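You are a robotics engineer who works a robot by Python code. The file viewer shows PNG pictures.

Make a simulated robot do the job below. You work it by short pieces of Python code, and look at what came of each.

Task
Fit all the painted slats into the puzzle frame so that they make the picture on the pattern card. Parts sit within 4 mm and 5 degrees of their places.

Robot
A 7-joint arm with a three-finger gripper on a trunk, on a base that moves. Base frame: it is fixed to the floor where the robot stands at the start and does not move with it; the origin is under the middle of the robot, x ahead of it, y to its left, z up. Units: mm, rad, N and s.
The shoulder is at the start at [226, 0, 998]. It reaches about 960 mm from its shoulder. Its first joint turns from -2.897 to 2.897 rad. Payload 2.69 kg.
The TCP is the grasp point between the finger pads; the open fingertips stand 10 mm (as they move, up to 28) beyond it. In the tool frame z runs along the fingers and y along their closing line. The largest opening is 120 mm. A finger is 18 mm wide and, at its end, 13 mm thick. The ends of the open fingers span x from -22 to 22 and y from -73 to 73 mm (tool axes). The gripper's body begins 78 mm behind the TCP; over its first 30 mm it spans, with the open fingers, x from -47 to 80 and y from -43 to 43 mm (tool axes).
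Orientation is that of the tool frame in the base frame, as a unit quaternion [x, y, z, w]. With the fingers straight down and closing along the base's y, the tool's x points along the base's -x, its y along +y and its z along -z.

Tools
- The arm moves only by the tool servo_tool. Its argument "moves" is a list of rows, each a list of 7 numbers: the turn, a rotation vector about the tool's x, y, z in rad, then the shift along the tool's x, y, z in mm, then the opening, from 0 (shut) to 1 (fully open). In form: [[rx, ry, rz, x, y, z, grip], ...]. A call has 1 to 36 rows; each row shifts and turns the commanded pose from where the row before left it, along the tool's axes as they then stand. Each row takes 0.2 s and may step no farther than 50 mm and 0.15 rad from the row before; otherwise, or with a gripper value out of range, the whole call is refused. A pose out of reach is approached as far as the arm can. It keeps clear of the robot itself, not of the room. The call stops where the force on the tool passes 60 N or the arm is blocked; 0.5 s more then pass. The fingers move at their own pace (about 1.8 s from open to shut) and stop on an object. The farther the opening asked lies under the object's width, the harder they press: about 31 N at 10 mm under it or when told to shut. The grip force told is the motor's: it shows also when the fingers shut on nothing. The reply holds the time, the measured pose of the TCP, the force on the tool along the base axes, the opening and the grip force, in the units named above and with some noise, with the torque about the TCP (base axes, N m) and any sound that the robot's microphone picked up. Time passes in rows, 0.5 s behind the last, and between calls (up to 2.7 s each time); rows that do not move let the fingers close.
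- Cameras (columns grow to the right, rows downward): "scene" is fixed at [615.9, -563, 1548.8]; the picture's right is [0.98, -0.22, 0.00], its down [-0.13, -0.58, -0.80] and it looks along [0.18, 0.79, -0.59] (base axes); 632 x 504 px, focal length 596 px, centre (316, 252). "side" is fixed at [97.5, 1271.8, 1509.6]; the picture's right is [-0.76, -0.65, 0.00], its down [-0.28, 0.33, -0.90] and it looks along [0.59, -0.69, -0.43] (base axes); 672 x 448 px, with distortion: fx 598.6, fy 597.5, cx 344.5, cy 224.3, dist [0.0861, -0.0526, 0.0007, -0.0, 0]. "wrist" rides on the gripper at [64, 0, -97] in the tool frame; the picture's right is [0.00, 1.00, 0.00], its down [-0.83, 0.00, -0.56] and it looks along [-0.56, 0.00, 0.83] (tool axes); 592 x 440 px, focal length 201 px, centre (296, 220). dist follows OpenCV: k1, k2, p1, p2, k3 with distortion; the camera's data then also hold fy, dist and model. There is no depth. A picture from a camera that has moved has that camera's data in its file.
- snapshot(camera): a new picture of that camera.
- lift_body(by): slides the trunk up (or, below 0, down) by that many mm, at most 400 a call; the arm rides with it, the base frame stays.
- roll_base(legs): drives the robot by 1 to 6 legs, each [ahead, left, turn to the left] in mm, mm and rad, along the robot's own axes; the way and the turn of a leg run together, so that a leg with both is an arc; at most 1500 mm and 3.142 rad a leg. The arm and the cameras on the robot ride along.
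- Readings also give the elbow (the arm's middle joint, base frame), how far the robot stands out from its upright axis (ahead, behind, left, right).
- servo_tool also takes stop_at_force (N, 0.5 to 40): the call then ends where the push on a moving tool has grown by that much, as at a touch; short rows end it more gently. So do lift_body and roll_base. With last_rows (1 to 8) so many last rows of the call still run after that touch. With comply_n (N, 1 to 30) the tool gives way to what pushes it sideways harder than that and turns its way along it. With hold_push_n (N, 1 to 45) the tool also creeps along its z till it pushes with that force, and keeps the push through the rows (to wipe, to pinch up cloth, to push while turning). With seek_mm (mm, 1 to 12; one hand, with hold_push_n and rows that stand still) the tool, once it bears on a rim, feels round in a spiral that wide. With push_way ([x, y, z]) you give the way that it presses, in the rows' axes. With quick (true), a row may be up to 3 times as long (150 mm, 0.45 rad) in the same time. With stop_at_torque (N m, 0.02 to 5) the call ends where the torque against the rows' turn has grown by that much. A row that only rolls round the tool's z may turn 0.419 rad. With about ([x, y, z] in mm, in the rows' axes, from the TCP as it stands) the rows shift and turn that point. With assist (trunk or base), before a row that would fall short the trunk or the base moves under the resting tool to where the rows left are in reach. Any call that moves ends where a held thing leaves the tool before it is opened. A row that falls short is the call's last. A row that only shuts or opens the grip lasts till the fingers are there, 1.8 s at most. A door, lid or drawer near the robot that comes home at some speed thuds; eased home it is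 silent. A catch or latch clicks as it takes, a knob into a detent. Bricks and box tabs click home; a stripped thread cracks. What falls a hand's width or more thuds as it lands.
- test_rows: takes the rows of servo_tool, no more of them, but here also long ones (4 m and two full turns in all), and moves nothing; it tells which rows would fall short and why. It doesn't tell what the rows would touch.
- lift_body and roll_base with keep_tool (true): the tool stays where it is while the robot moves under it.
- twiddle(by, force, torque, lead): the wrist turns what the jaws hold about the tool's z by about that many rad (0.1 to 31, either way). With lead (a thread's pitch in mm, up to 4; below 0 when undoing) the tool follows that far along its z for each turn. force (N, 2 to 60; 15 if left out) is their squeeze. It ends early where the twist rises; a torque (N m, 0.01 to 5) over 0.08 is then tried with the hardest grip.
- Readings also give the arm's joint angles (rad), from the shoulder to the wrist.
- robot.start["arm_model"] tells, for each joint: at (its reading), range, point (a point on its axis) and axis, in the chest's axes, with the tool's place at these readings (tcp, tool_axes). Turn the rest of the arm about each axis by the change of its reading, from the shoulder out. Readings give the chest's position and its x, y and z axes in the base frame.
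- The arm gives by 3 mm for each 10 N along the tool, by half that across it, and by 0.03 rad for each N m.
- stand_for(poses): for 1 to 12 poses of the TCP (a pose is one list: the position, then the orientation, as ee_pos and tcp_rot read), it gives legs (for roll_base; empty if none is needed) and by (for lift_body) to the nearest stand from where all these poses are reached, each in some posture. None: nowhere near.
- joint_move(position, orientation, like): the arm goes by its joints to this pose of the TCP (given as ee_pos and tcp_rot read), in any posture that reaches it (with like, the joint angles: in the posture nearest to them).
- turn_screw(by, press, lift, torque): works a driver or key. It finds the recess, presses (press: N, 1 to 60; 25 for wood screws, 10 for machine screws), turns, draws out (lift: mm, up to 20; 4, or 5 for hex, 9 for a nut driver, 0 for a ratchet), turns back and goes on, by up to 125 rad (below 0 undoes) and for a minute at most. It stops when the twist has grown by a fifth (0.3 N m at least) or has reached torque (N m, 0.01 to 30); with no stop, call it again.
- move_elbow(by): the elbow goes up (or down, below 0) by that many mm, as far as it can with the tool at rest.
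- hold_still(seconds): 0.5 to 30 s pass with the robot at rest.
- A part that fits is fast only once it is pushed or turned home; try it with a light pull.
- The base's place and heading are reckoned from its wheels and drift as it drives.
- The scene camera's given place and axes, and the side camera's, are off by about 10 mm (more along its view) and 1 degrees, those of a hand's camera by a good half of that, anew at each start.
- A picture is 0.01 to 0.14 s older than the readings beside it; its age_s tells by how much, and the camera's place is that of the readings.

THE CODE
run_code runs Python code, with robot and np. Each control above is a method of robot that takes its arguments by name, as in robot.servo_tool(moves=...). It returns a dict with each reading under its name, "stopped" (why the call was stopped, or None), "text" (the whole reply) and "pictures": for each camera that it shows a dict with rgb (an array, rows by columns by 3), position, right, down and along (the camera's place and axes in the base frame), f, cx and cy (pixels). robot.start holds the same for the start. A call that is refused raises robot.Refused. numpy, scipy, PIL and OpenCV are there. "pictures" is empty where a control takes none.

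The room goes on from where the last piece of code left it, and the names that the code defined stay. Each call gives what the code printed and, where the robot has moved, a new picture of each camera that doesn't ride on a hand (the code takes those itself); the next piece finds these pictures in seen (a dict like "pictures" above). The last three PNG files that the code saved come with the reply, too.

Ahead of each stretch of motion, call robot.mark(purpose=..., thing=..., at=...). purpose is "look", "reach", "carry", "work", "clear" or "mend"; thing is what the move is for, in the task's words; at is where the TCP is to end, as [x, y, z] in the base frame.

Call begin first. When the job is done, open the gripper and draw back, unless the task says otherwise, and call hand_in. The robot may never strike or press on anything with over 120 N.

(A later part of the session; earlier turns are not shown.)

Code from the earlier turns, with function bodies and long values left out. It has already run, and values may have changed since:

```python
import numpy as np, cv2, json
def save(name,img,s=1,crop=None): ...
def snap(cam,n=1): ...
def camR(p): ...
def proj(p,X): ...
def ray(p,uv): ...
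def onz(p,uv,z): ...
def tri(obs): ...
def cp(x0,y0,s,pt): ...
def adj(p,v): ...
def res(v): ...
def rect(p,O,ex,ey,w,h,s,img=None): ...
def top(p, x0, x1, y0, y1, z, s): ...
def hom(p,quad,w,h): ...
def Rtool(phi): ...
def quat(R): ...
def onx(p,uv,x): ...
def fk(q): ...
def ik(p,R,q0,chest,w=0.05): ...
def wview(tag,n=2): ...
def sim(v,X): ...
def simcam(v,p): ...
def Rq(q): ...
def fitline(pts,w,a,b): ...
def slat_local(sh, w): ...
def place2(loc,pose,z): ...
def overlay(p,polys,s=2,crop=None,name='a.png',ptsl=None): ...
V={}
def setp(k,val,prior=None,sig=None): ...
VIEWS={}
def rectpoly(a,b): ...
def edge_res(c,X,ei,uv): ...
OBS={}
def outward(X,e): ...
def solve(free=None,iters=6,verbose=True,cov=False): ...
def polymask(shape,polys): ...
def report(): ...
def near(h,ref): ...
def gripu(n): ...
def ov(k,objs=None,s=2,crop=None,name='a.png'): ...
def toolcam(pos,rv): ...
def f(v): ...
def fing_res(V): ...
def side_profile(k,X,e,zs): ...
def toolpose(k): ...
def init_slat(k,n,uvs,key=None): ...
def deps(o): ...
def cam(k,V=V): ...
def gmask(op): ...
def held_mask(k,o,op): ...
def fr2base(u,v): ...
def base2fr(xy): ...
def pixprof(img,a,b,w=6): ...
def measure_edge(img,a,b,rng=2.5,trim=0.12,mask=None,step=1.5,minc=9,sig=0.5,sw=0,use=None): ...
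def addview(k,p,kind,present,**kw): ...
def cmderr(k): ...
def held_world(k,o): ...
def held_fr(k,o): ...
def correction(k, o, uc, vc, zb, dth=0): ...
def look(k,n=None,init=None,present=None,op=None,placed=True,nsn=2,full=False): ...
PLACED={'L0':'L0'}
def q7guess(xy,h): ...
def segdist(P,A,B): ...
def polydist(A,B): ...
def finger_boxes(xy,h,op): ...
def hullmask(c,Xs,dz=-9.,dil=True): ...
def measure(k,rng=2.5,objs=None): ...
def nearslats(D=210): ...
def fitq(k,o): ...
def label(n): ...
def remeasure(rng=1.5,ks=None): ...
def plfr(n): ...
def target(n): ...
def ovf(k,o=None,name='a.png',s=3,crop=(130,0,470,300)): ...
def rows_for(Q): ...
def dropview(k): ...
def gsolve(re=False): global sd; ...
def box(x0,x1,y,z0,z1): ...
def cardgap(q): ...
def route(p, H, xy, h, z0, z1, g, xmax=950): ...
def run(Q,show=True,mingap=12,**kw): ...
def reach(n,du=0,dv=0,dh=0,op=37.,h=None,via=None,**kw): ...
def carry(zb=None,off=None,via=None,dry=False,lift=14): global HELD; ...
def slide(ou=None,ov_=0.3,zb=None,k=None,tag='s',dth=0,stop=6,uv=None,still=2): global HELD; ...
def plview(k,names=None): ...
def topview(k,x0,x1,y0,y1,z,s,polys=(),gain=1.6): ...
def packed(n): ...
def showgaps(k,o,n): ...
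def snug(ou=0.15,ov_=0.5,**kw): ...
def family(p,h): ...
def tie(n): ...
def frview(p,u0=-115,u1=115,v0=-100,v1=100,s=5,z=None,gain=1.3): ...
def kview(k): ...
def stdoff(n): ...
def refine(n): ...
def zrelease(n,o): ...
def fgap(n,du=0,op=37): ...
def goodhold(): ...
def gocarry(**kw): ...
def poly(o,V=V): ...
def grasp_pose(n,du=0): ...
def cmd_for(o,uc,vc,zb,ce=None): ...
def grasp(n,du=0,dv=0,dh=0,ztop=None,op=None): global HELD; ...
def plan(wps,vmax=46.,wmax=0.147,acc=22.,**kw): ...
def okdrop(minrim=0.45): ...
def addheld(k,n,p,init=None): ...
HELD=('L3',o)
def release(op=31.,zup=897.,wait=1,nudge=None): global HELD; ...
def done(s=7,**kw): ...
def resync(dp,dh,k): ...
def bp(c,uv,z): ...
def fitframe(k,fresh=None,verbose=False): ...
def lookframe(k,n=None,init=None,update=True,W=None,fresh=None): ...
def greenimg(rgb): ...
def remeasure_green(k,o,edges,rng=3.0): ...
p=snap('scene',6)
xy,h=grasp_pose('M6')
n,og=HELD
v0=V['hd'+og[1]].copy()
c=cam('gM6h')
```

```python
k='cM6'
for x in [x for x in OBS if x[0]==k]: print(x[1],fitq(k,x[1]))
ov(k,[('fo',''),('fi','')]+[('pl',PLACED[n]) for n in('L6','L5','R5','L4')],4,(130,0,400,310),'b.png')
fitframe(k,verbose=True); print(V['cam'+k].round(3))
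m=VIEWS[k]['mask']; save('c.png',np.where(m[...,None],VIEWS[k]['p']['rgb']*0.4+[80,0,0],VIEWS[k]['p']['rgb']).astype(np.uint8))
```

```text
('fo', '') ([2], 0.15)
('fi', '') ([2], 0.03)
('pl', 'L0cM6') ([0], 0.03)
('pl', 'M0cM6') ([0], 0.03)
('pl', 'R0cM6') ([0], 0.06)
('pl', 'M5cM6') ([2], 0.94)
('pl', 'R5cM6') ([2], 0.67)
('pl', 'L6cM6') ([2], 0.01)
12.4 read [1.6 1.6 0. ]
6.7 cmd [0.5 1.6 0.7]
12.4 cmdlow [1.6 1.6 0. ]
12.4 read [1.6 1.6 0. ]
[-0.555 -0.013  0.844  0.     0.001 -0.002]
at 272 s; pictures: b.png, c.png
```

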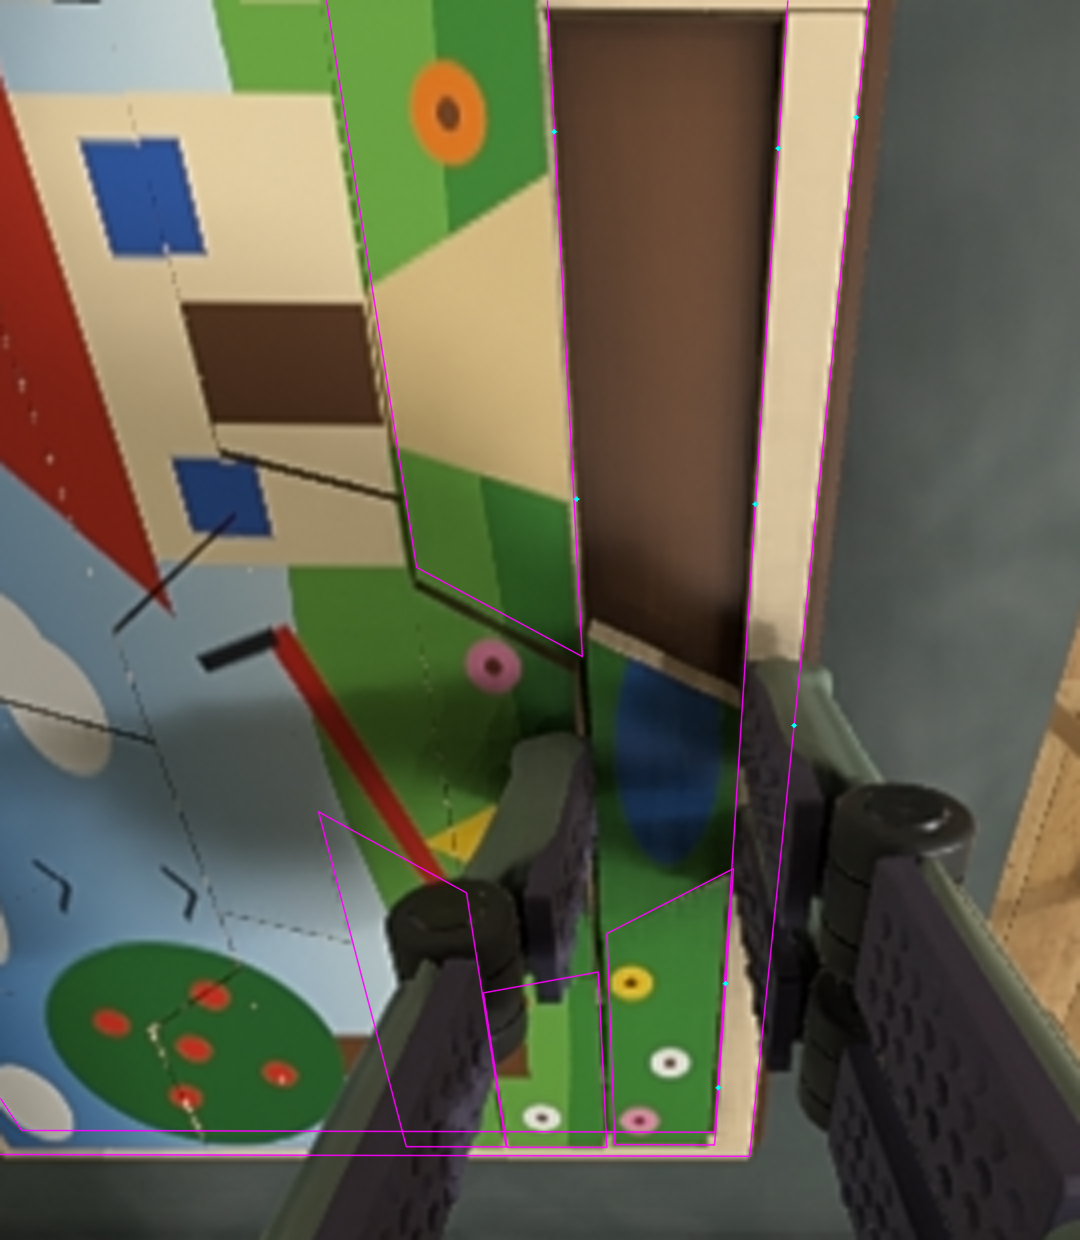

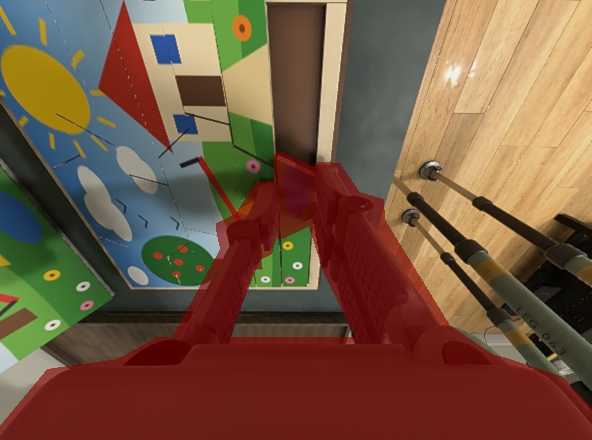

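```python
def addobs(k,o,e,pts,w=7.):
    E,U,Wt=OBS.get((k,o),(np.zeros(0,int),np.zeros((0,2)),np.zeros(0))); keep=E!=e
    OBS[(k,o)]=(np.r_[E[keep],[e]*len(pts)].astype(int),np.r_[U[keep],np.array(pts,float)],np.r_[Wt[keep],[w]*len(pts)])
def coledge(k,x0,x1,y0,y1,sign):
    g=VIEWS[k]['p']['rgb'].astype(float)[y0:y1,x0:x1].mean((1,2)); d=sign*np.diff(g); i=int(d.argmax()); j=np.arange(max(i-1,0),min(i+2,len(d))); w=np.clip(d[j],0,None)
    return [(x0+x1)/2,y0+1+(j*w).sum()/w.sum()],g.round()
k='cM6'
a,g=coledge(k,275,285,0,9,-1); print(a,g); b,g=coledge(k,310,320,0,9,-1); print(b,g)
c_,g=coledge(k,150,170,284,295,-1); print(c_,g); d_,g=coledge(k,270,305,284,295,-1); print(d_,g)
addobs(k,('fi',''),1,[a,b]); addobs(k,('fo',''),3,[c_,d_])
solve(['cam'+k],verbose=False)
for x in [x for x in OBS if x[0]==k]: print(x[1],fitq(k,x[1]))
showgaps(k,HELD[1],'M6'); ov(k,[('fo',''),('fi','')]+[('pl',PLACED[n]) for n in('L6','L5','R5','L4')],4,(130,0,400,310),'b.png')
```

```text
[280.0, np.float64(2.16165443241167)] [189. 178.  83.  49.  55.  52.  51.  53.  55.]
[315.0, np.float64(2.3508815025424545)] [196. 195. 110.  61.  64.  57.  54.  55.  56.]
[160.0, np.float64(289.391117791611)] [114. 112. 112. 139. 156.  93.  53.  54.  56.  56.  56.]
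[287.5, np.float64(289.6103427995202)] [ 83.  83. 111. 173. 182. 136.  78.  74.  78.  78.  78.]
('fo', '') ([2, 3], 0.13)
('fi', '') ([1, 2], 0.11)
('pl', 'L0cM6') ([0], 0.05)
('pl', 'M0cM6') ([0], 0.04)
('pl', 'R0cM6') ([0], 0.07)
('pl', 'M5cM6') ([2], 0.94)
('pl', 'R5cM6') ([2], 0.69)
('pl', 'L6cM6') ([2], 0.04)
held corners [[-29.27, -62.42, 5.52], [30.34, -62.26, 5.97], [18.56, -87.08, 5.92], [-13.33, -87.17, 5.67]]
off target du 5.13 dv -1.81 zb 5.77 yaw 0.0027 tips over floor 10.82 right rim gap 70.31 bottom gap 1.03 cmderr [ 1.6  0.6 -0.  -3.9  1.1  2.5] hd [-2.1320e+00 -1.4100e-01  2.6339e+01 -0.0000e+00  4.0000e-03  2.0000e-03] ([0, 1, 2, 3], 0.7)
packed du 5.63
at 272 s; pictures: b.png
```

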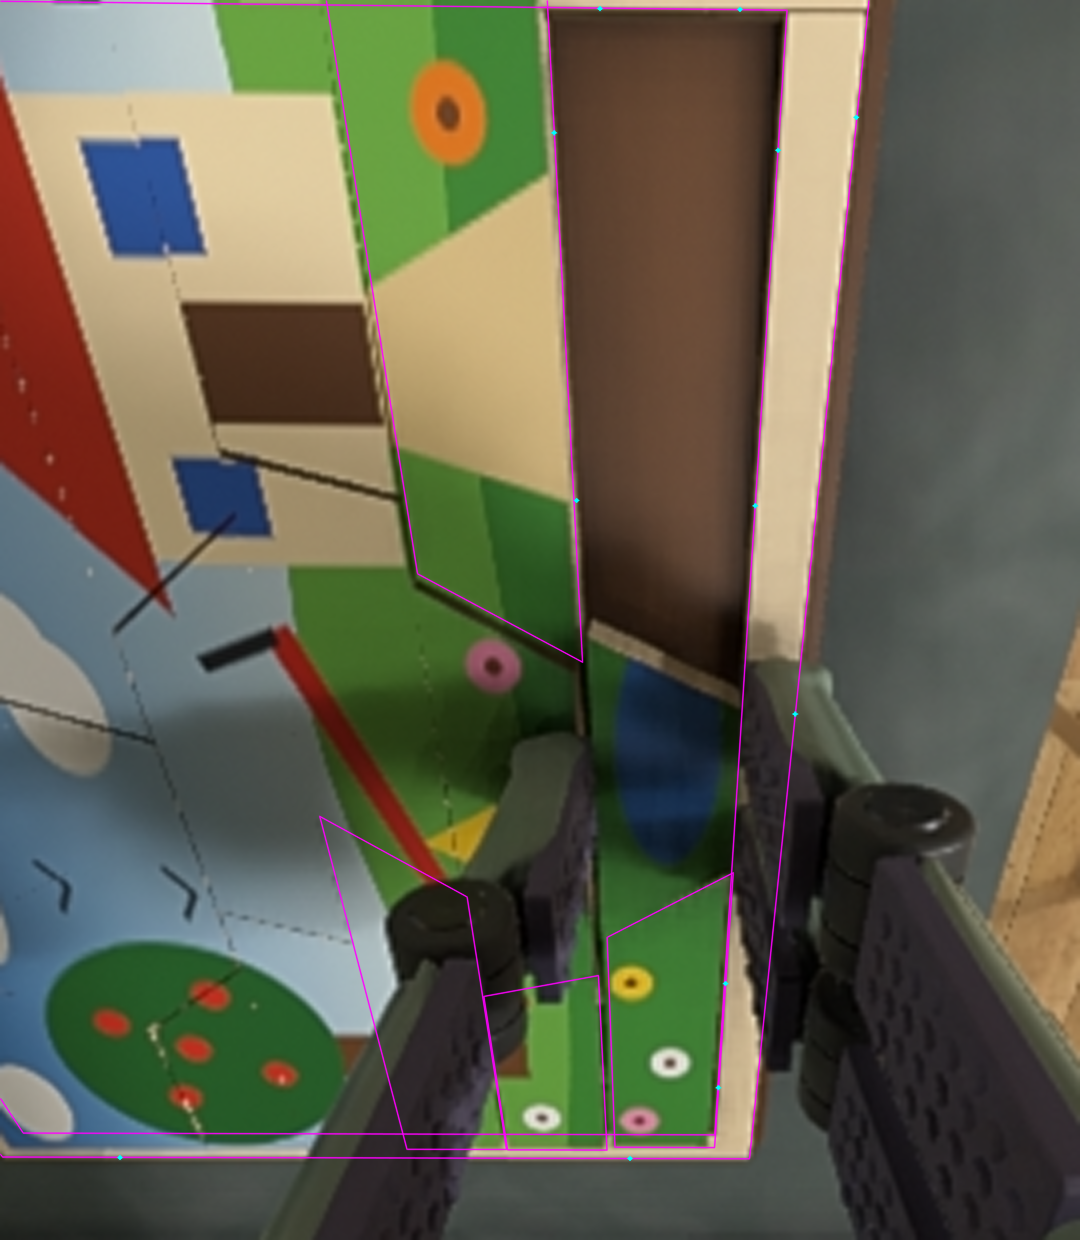

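```python
snug(ou=-0.2,ov_=-0.05)
k='sM6'
c_,g=coledge(k,152,172,281,292,-1); d_,g=coledge(k,272,305,281,292,-1); print(c_,d_,g)
addobs(k,('fo',''),3,[c_,d_]); solve(['cam'+k],verbose=False); showgaps(k,HELD[1],'M6')
def shift_between(k1,k2,box,s=6):
    A=frview(kview(k1),*box,s).astype(np.float32); B=frview(kview(k2),*box,s).astype(np.float32)
    f=lambda I:(I[...,1]-I[...,0])/(I.sum(-1)+30)*300+(I[...,2]-I[...,1])/(I.sum(-1)+30)*100
    W=np.eye(2,3,dtype=np.float32); cc,W=cv2.findTransformECC(f(A),f(B),W,cv2.MOTION_TRANSLATION,(3,100,1e-5),None,5)
    return round(cc,3),(W[0,2]/s).round(2),(-W[1,2]/s).round(2)
print('row 2-3 house shift',shift_between('cM6','sM6',(40,85,-8,30)),shift_between('cM6','sM6',(55,88,-56,-38)))
ov(k,[('fo',''),('fi','')]+[('pl',PLACED[n]) for n in('L6','L5','R5','L4')],4,(130,0,400,310),'b.png')
```

```text
move [ 1.601e+00  5.475e+00 -9.710e-01 -3.000e-03]
t 272.6 rows 4 pos [784.1, 58.4, 880.2] err [ 1.1  0.1 -0.6] rot [-0.001  0.001  0.008] F [0.4, -0.3, 0.2] open 24.9 12.4 q [-0.01  1.98  1.44  1.67  1.15  1.65 -0.17] elb [ 800.  420. 1075.]  
meanF [-0.07, 0.02, 0.23] torque [-0.03, 0.0, 0.03]
held corners [[-34.23, -60.99, 4.31], [25.37, -60.78, 4.71], [13.61, -85.61, 4.66], [-18.28, -85.73, 4.45]]
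off target du 0.12 dv -0.36 zb 4.53 yaw 0.0036 tips over floor 9.58 right rim gap 75.27 bottom gap 2.47 cmderr [ 1.3  0.1 -0.3 -2.9  1.   6.1] hd [-2.1330e+00 -1.4400e-01  2.6337e+01 -0.0000e+00  4.0000e-03  2.0000e-03] ([1, 2, 3], 0.26)
packed du 0.67
[162.0, np.float64(287.2242761282712)] [288.5, np.float64(287.37689652173816)] [ 87.  84.  89. 130. 178. 182. 115.  75.  78.  80.  79.]
held corners [[-34.14, -60.97, 4.37], [25.46, -60.76, 4.77], [13.7, -85.59, 4.73], [-18.19, -85.71, 4.52]]
off target du 0.21 dv -0.34 zb 4.60 yaw 0.0035 tips over floor 9.64 right rim gap 75.18 bottom gap 2.49 cmderr [ 1.4  0.  -0.2 -3.   1.5  6. ] hd [-2.1330e+00 -1.4400e-01  2.6337e+01 -0.0000e+00  4.0000e-03  2.0000e-03] ([1, 2, 3], 0.26)
packed du 0.76
row 2-3 house shift (0.996, np.float32(0.05), np.float32(-0.03)) (1.0, np.float32(0.12), np.float32(-0.02))
at 273 s; pictures: scene, side, a.png, b.png
```

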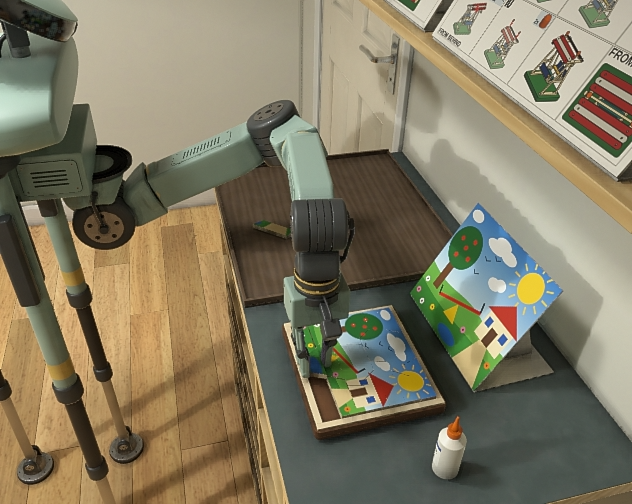

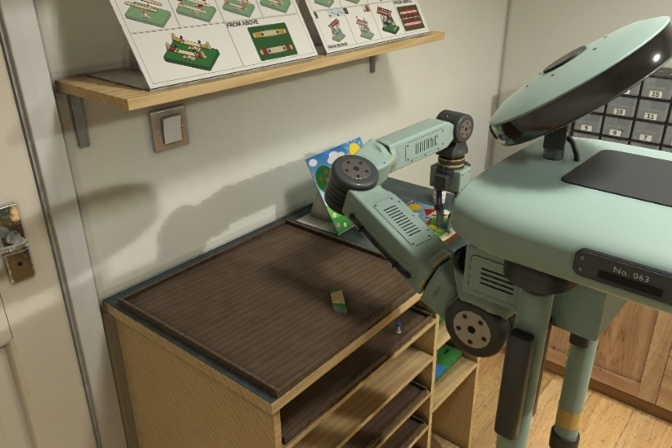

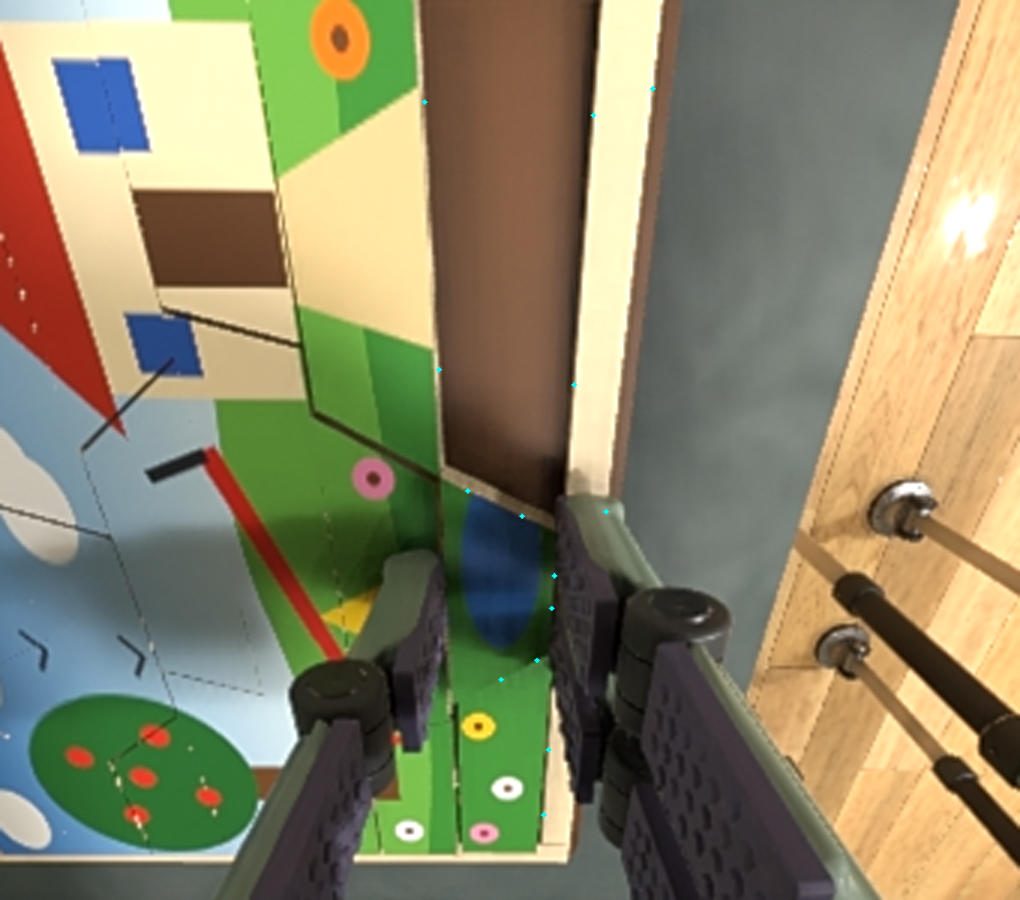

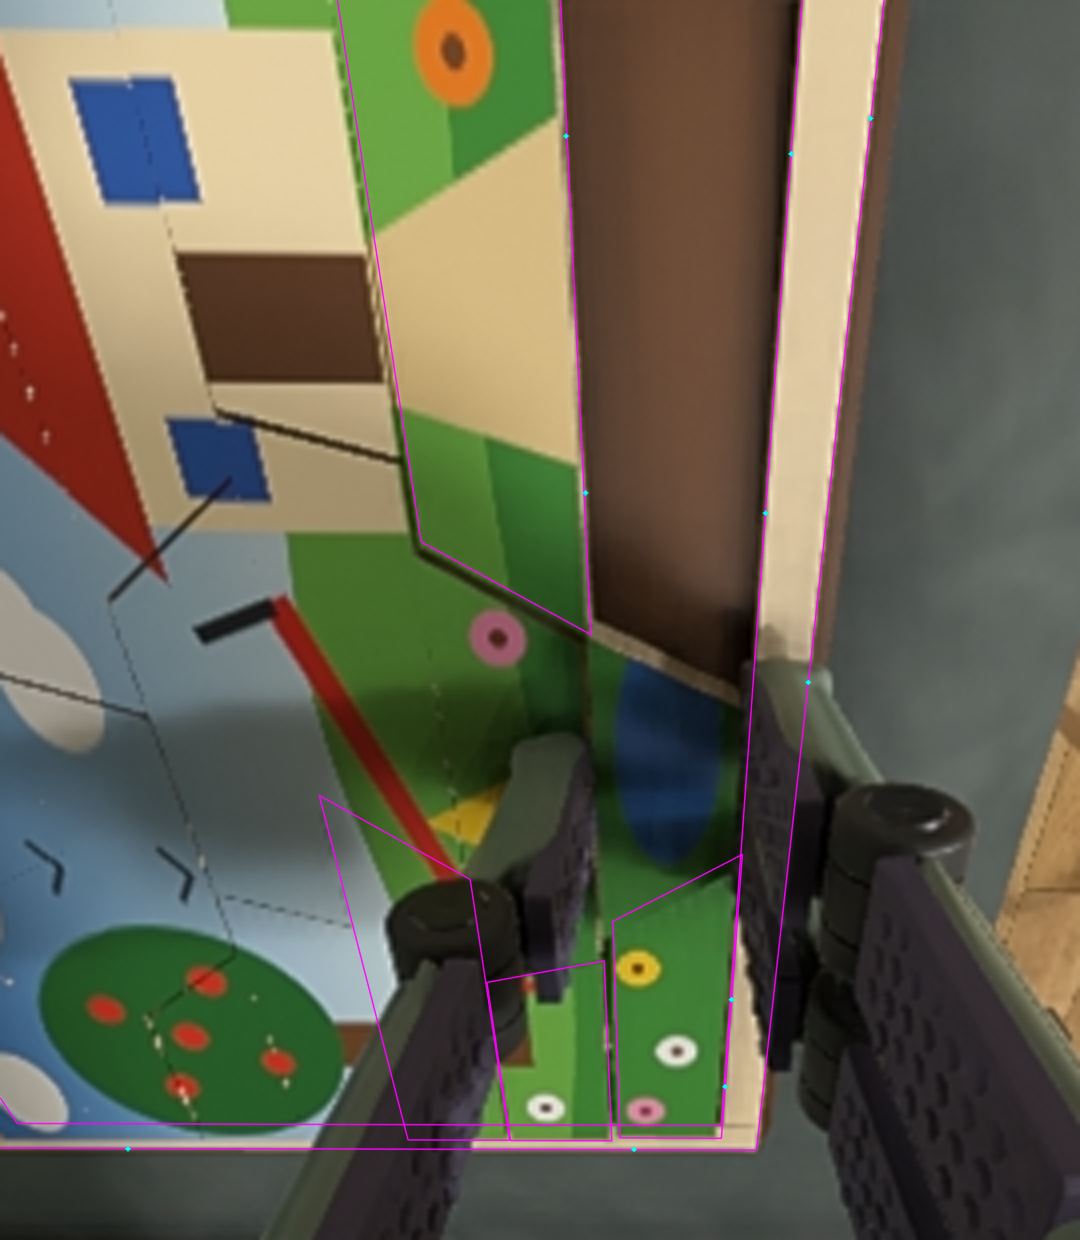

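```python
if okdrop(): done(nudge=(-1.0,0.1,0))
```

```text
t 274.9 rows 8 pos [784.7, 59.2, 896.3] err [ 1.7 -0.1 -0.7] rot [-0.001  0.001  0.008] F [0.9, 0.3, -0.7] open 31.2 0.1 q [-0.01  2.    1.42  1.64  1.13  1.67 -0.16] elb [ 797.  417. 1080.]  
placed [[-35.32, -62.59], [24.28, -62.9], [12.31, -87.62], [-19.58, -87.46]] ([1, 2], 0.04) half [100.64  88.2 ]
n 3454 med|r| 0.066 p90 0.247
w 24.787 rowlen 199.34 fdim [220.34 195.44 201.29 176.4 ] fr [857.6801  59.2384  -1.5421] zrim 844.18 ztray 833.24 zpl 849.76 t 13.4
at 275 s; pictures: scene, side, b.png
```

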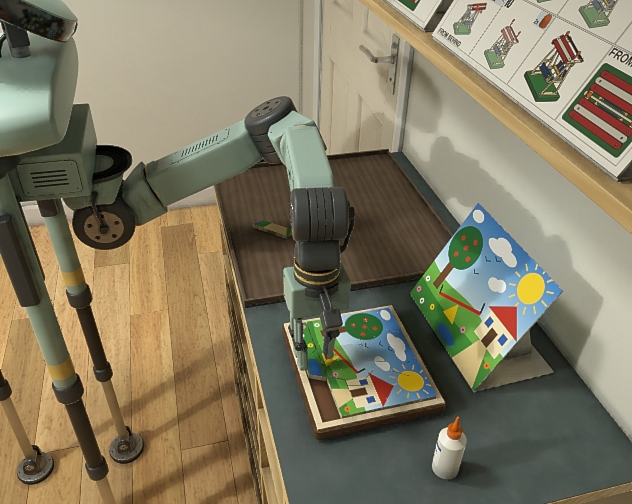

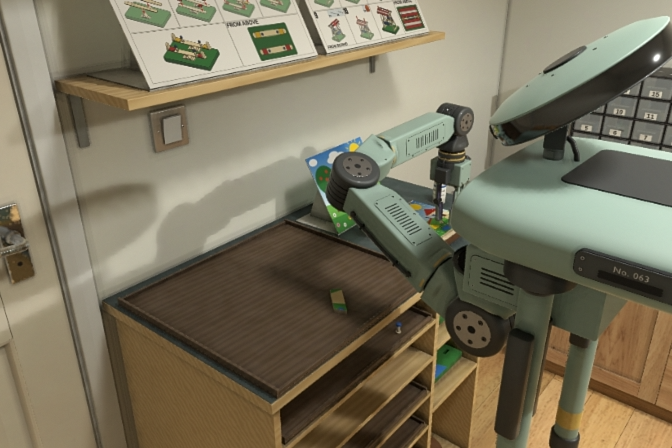

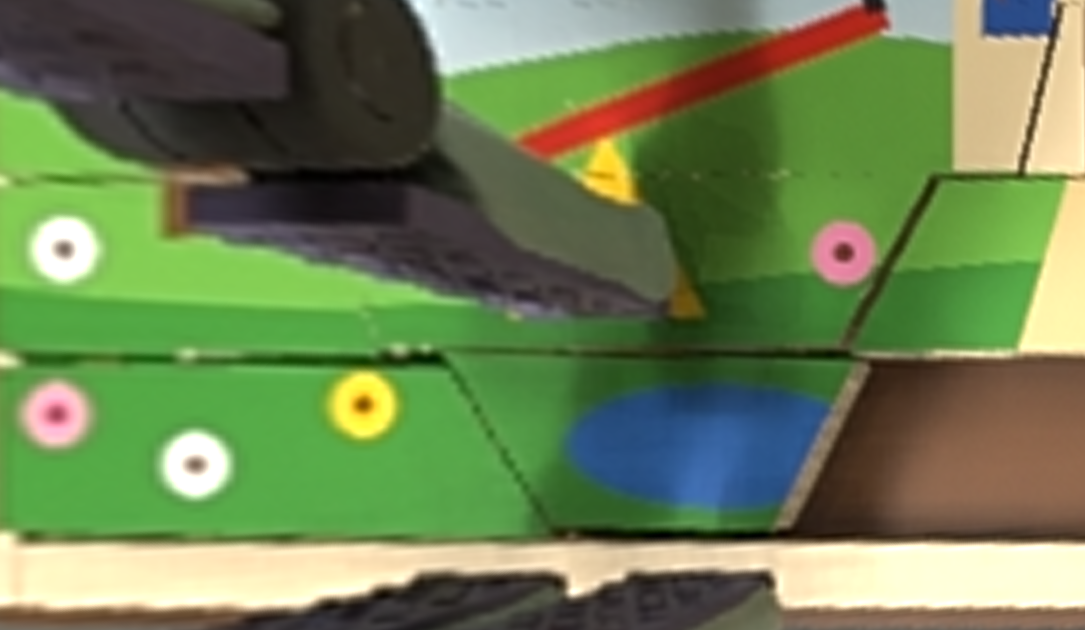

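```python
save('c.png',frview(kview('dM6'),-115,115,-100,-30,5))
reach('R6',h=np.radians(318)); refine('R6')
p=snap('scene',6); save('b.png',cv2.resize(np.clip(p['rgb'][300:440,280:455],0,255).astype(np.uint8),None,fx=6,fy=6,interpolation=cv2.INTER_CUBIC))
```

```text
t 277.7 rows 12 pos [796.3, 466.2, 878.9] err [ 0.   1.7 -0.4] rot [-0.006  0.     0.007] F [0.7, 0.7, -0.6] open 37.1 0.0 q [-1.26  1.83  1.11  2.25  1.07  1.73 -0.37] elb [ 608.  769. 1038.]  
fit ([0, 1, 2, 3], 0.19) cmderr [-1.6  2.1 -0.6 -7.2 -0.   3.6] camd [-0.1  0.  -0.6]
n 3420 med|r| 0.065 p90 0.245
w 24.784 rowlen 199.34 fdim [220.34 195.44 201.29 176.4 ] fr [857.6795  59.2404  -1.5421] zrim 844.18 ztray 833.25 zpl 849.77 t 12.7
R6 [-33.89  39.82  39.81 -45.73] ([0, 1, 2, 3], 0.2) [-1.6  2.1 -0.6 -7.2 -0.1  3.6]
at 278 s; pictures: scene, side, c.png, a.png, b.png
```

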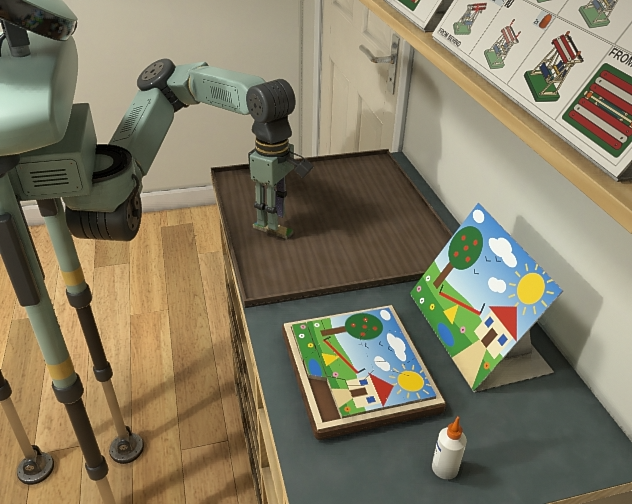

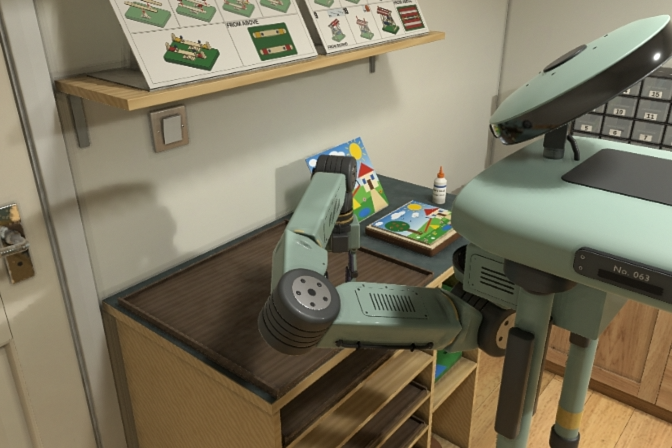

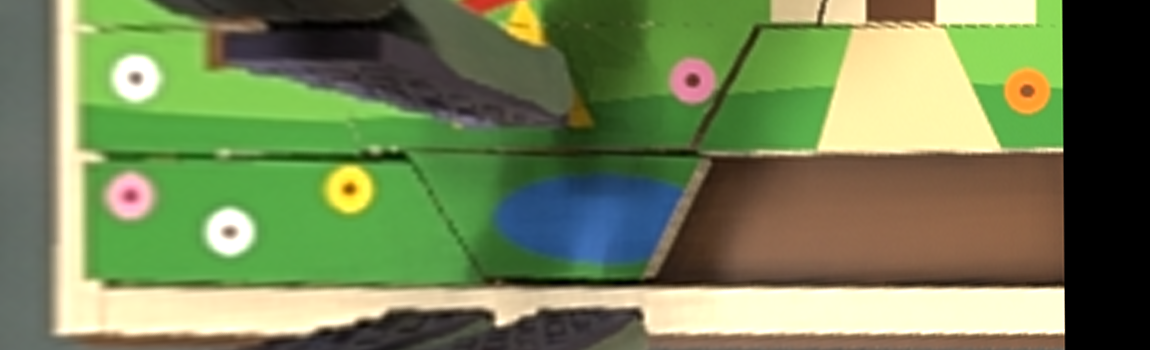

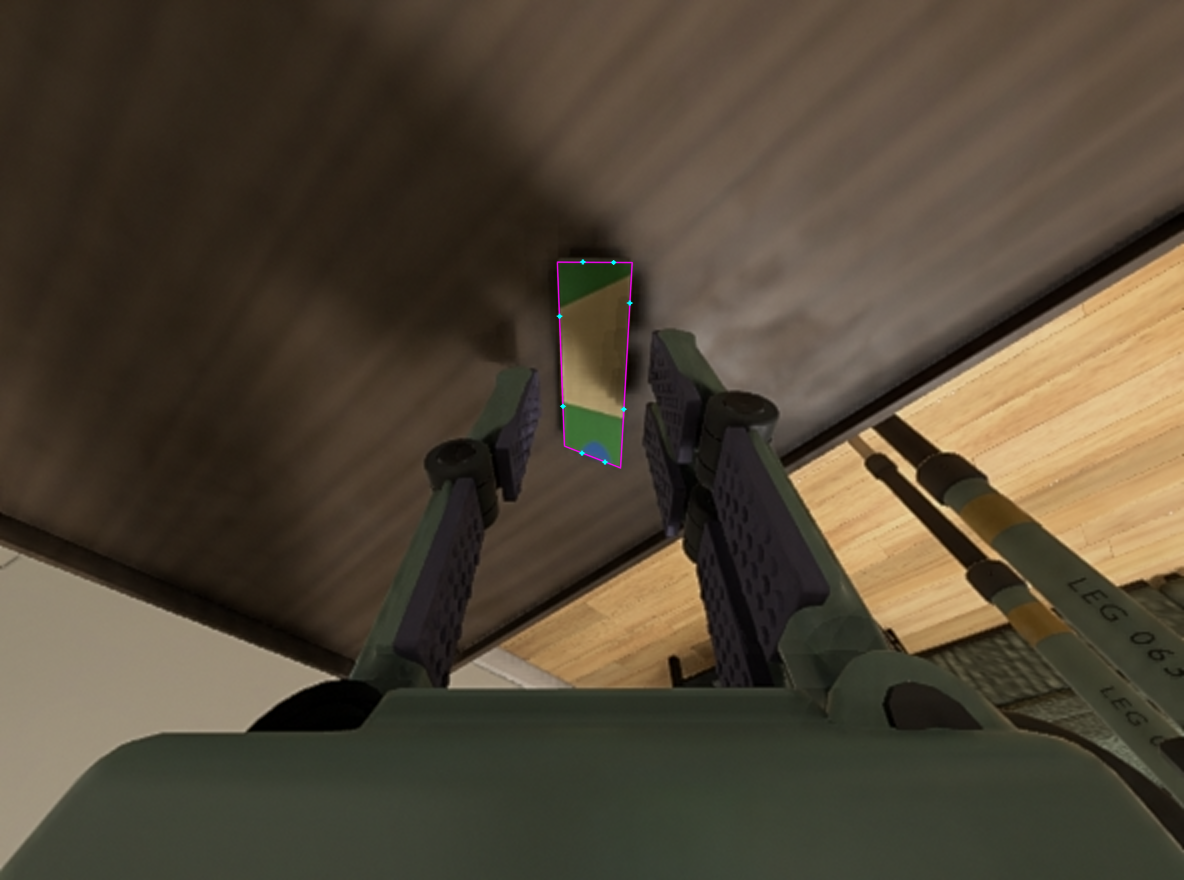

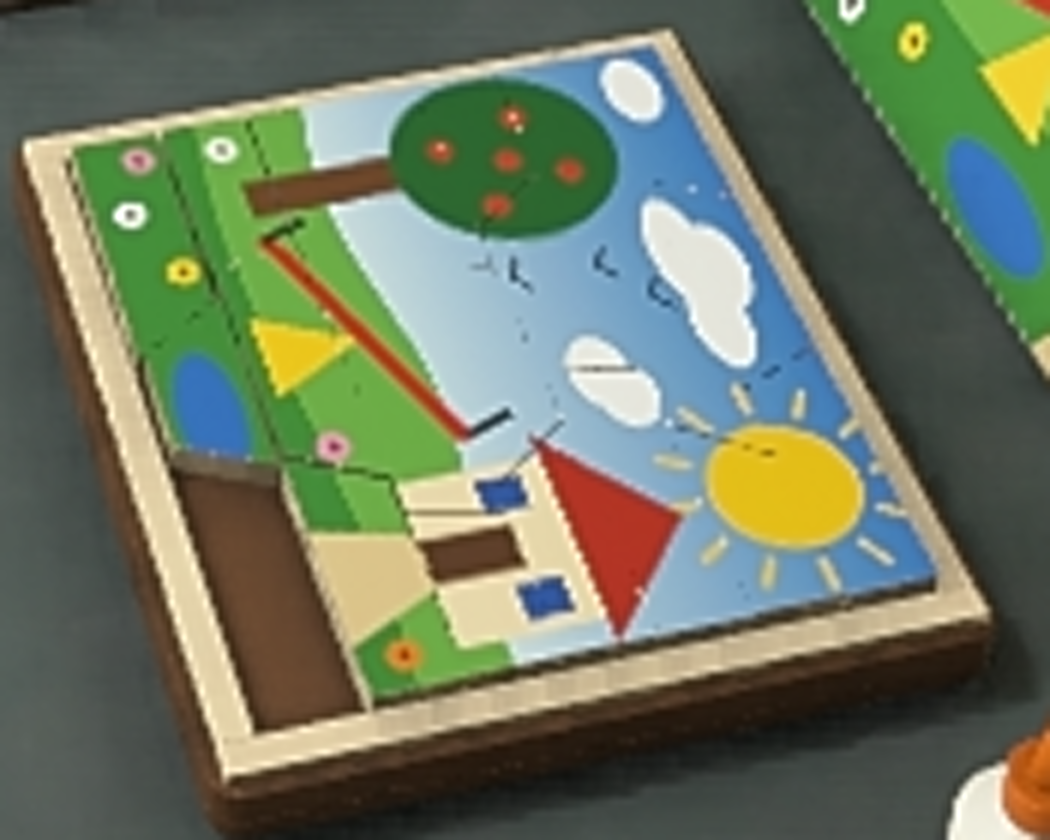

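```python
k='dM6'
print(shift_between('cM6','dM6',(40,85,-8,30)),shift_between('cM6','dM6',(55,92,-56,-38)),shift_between('cM6','dM6',(16,30,-53,-39)))
for x in [x for x in OBS if x[0]==k]: print(x[1],fitq(k,x[1]))
print(cmderr(k).round(1))
o=('pl','M6dM6')
def greenfr(k,o,edges,rng=3.):
    vw=VIEWS[k]; c=cam(k); X=poly(o); img=greenimg(vw['p']['rgb']); out={}
    for e in edges:
        a,b=proj(c,X[e]),proj(c,X[(e+1)%4]); m=measure_edge(img,a,b,rng,mask=vw.get('mask'))
        if m is None: continue
        P,N,frac=fitline(*m,a,b); out[e]=base2fr(np.array([bp(c,q,V['zpl'][0]) for q in P])).round(2).tolist()
    return out
print(greenfr(k,o,[0,1,2])); print(greenfr(k,('pl','L6dM6'),[0,2,3])); print(greenfr(k,('pl','L5dM6'),[2,3]));print(greenfr(k,('pl','R5dM6'),[2,3]));print(greenfr(k,('pl','M5dM6'),[2]))
save('c.png',frview(kview('dM6'),-45,55,-95,-45,11))
```

```text
(0.997, np.float32(0.17), np.float32(-0.08)) (0.999, np.float32(0.15), np.float32(-0.07)) (0.996, np.float32(0.26), np.float32(-0.04))
('fo', '') ([0, 2], 0.06)
('fi', '') ([2], 0.04)
('pl', 'L0dM6') ([0], 0.01)
('pl', 'M0dM6') ([0], 0.03)
('pl', 'R0dM6') ([0], 0.01)
('pl', 'M5dM6') ([2], 0.07)
('pl', 'R5dM6') ([2], 0.24)
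('pl', 'L6dM6') ([2], 0.02)
('pl', 'M6dM6') ([1, 2], 0.03)
[ 1.3  0.1 -0.2 -2.9  1.9  4.9]
{0: [[-18.16, -61.29], [11.95, -61.24]], 1: [[20.88, -69.92], [15.53, -80.73]], 2: [[5.54, -86.25], [-9.63, -85.78]]}
{0: [[-74.73, -62.58], [-50.0, -62.4]], 2: [[-35.99, -86.97], [-75.18, -86.78]], 3: [[-97.78, -81.92], [-98.06, -70.4]]}
{2: [[-56.02, -60.05], [-84.84, -59.98]], 3: [[-98.95, -54.55], [-99.14, -42.81]]}
{2: [[85.49, -59.65], [37.39, -60.1]], 3: [[27.95, -53.73], [34.04, -42.47]]}
{2: [[8.93, -59.11], [-24.55, -59.1]]}
at 278 s; pictures: c.png
```

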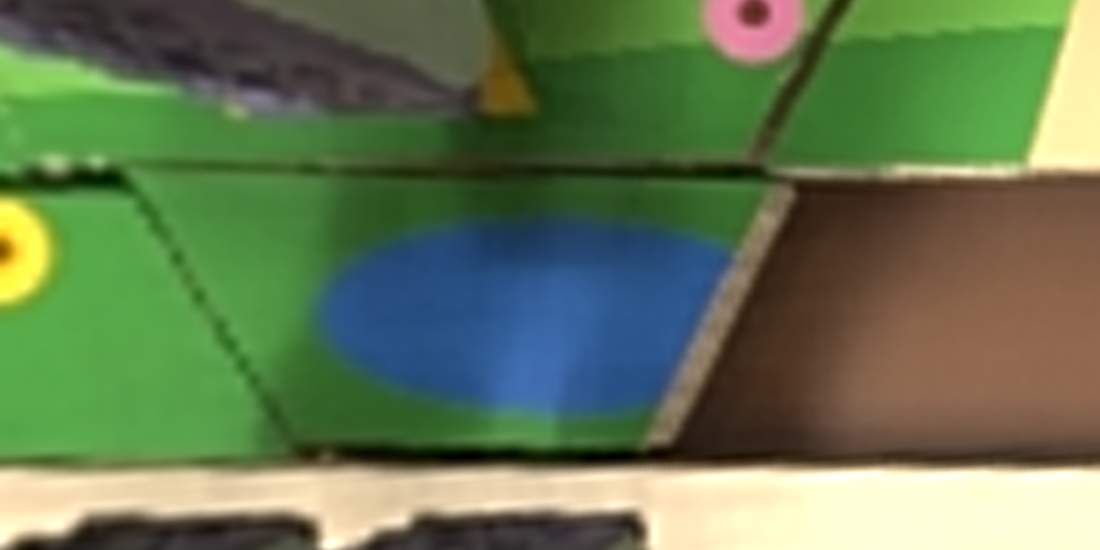

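```python
grasp('R6')
n,og=HELD; print(OBS[('gR6h',og)][1].round(2).tolist()); v0=V['hd'+og[1]].copy()
c=cam('gR6h'); overlay(c|{'rgb':np.clip(VIEWS['gR6h']['p']['rgb']*2.0,0,255)},[poly(og)],6,(220,70,390,260),'a.png',list(OBS[('gR6h',og)][1]))
print(target('R6'),packed('R6'),stdoff('R6'))
```

```text
t 279.7 rows 6 pos [796.8, 462.9, 860.0] err [-1.1  0.5 -0. ] rot [-0.004 -0.     0.01 ] F [0.4, 0.1, 0.4] open 24.3 12.7 q [-1.25  1.82  1.16  2.28  1.11  1.7  -0.39] elb [ 612.  768. 1030.]  
held [-3.8500e+00 -1.4800e-01  2.6173e+01 -0.0000e+00 -4.0000e-03 -2.0000e-03] ([0, 1, 2, 3], 0.15) cmderr [-2.1  2.1  0.5 -5.2 -1.   7.2] ztop by tray 27.29
n 3428 med|r| 0.064 p90 0.246
w 24.783 rowlen 199.34 fdim [220.34 195.44 201.29 176.4 ] fr [857.6797  59.2407  -1.5421] zrim 844.19 ztray 833.26 zpl 849.77 t 17.1
fused [-3.9230e+00 -1.5200e-01  2.6341e+01 -0.0000e+00 -5.0000e-03 -2.0000e-03]
[[279.7, 218.75], [277.16, 171.02], [288.19, 143.28], [306.29, 143.19], [316.15, 164.26], [312.77, 225.71], [303.09, 248.45], [290.56, 243.88]]
(np.float64(59.268176653296514), np.float64(-72.89392073418908), np.float64(-0.47765599021512)) 58.68335153299899 (np.float64(1.7144192982947812), np.float64(-3.3711409697155914))
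at 280 s; pictures: scene, side, a.png
```

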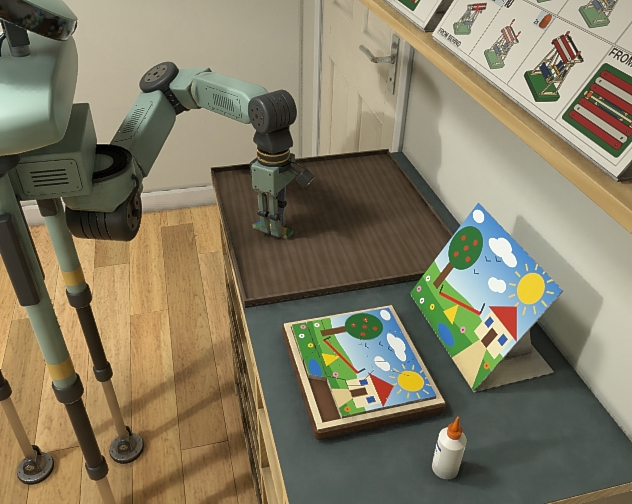

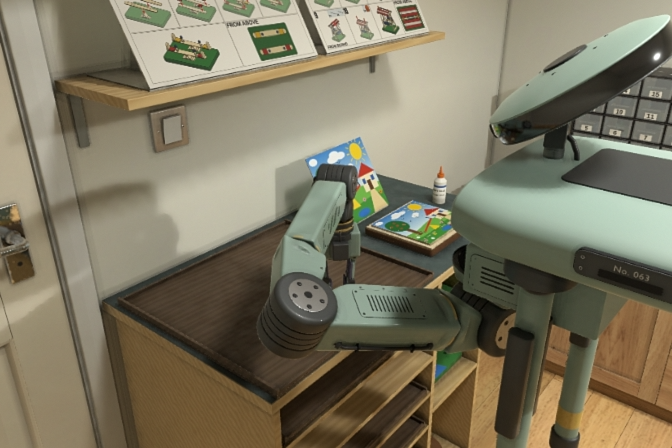

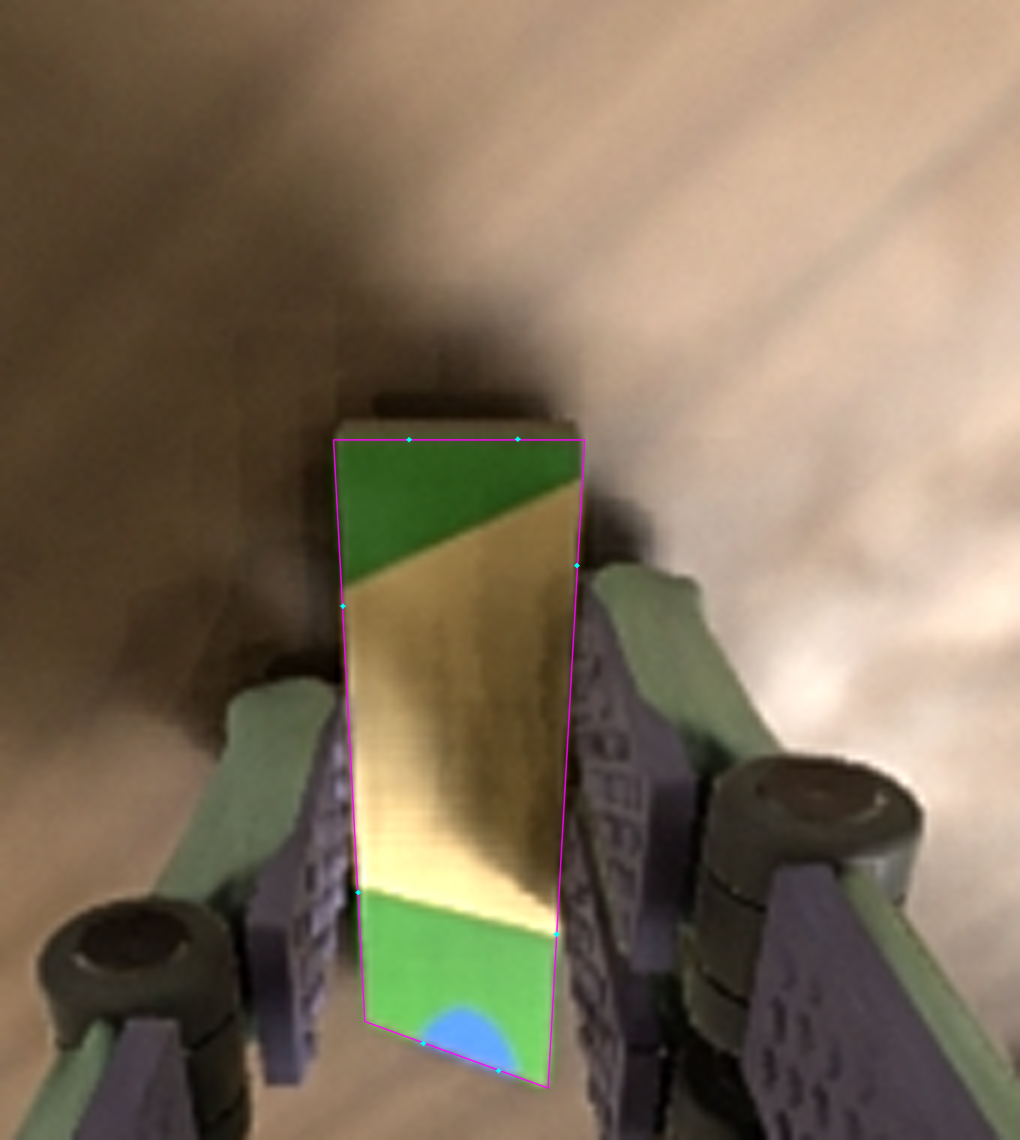

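```python
gocarry(off=(2.2,-3.4))
```

```text
t 283.4 rows 17 pos [785.0, -9.7, 882.1] err [ 2.  -1.5  0.3] rot [0.001 0.001 0.007] F [0.3, 1.2, -0.5] open 24.3 12.3 q [ 0.2   1.95  1.5   1.44  1.2   1.69 -0.14] elb [ 793.  348. 1065.]  
held corners [[27.89, -62.5, 5.63], [101.63, -62.11, 5.14], [101.75, -86.89, 5.13], [16.18, -87.34, 5.7]]
off target du 2.62 dv -1.82 zb 5.40 yaw 0.0053 tips over floor 10.43 right rim gap -1.11 bottom gap 0.85 cmderr [ 1.7 -0.5 -0.4  1.9 -0.6  5.3] hd [-3.928e+00 -1.460e-01  2.634e+01 -0.000e+00 -5.000e-03 -2.000e-03] ([0, 1, 2], 0.76)
packed du 3.18
at 283 s; pictures: scene, side, c.png, a.png
```

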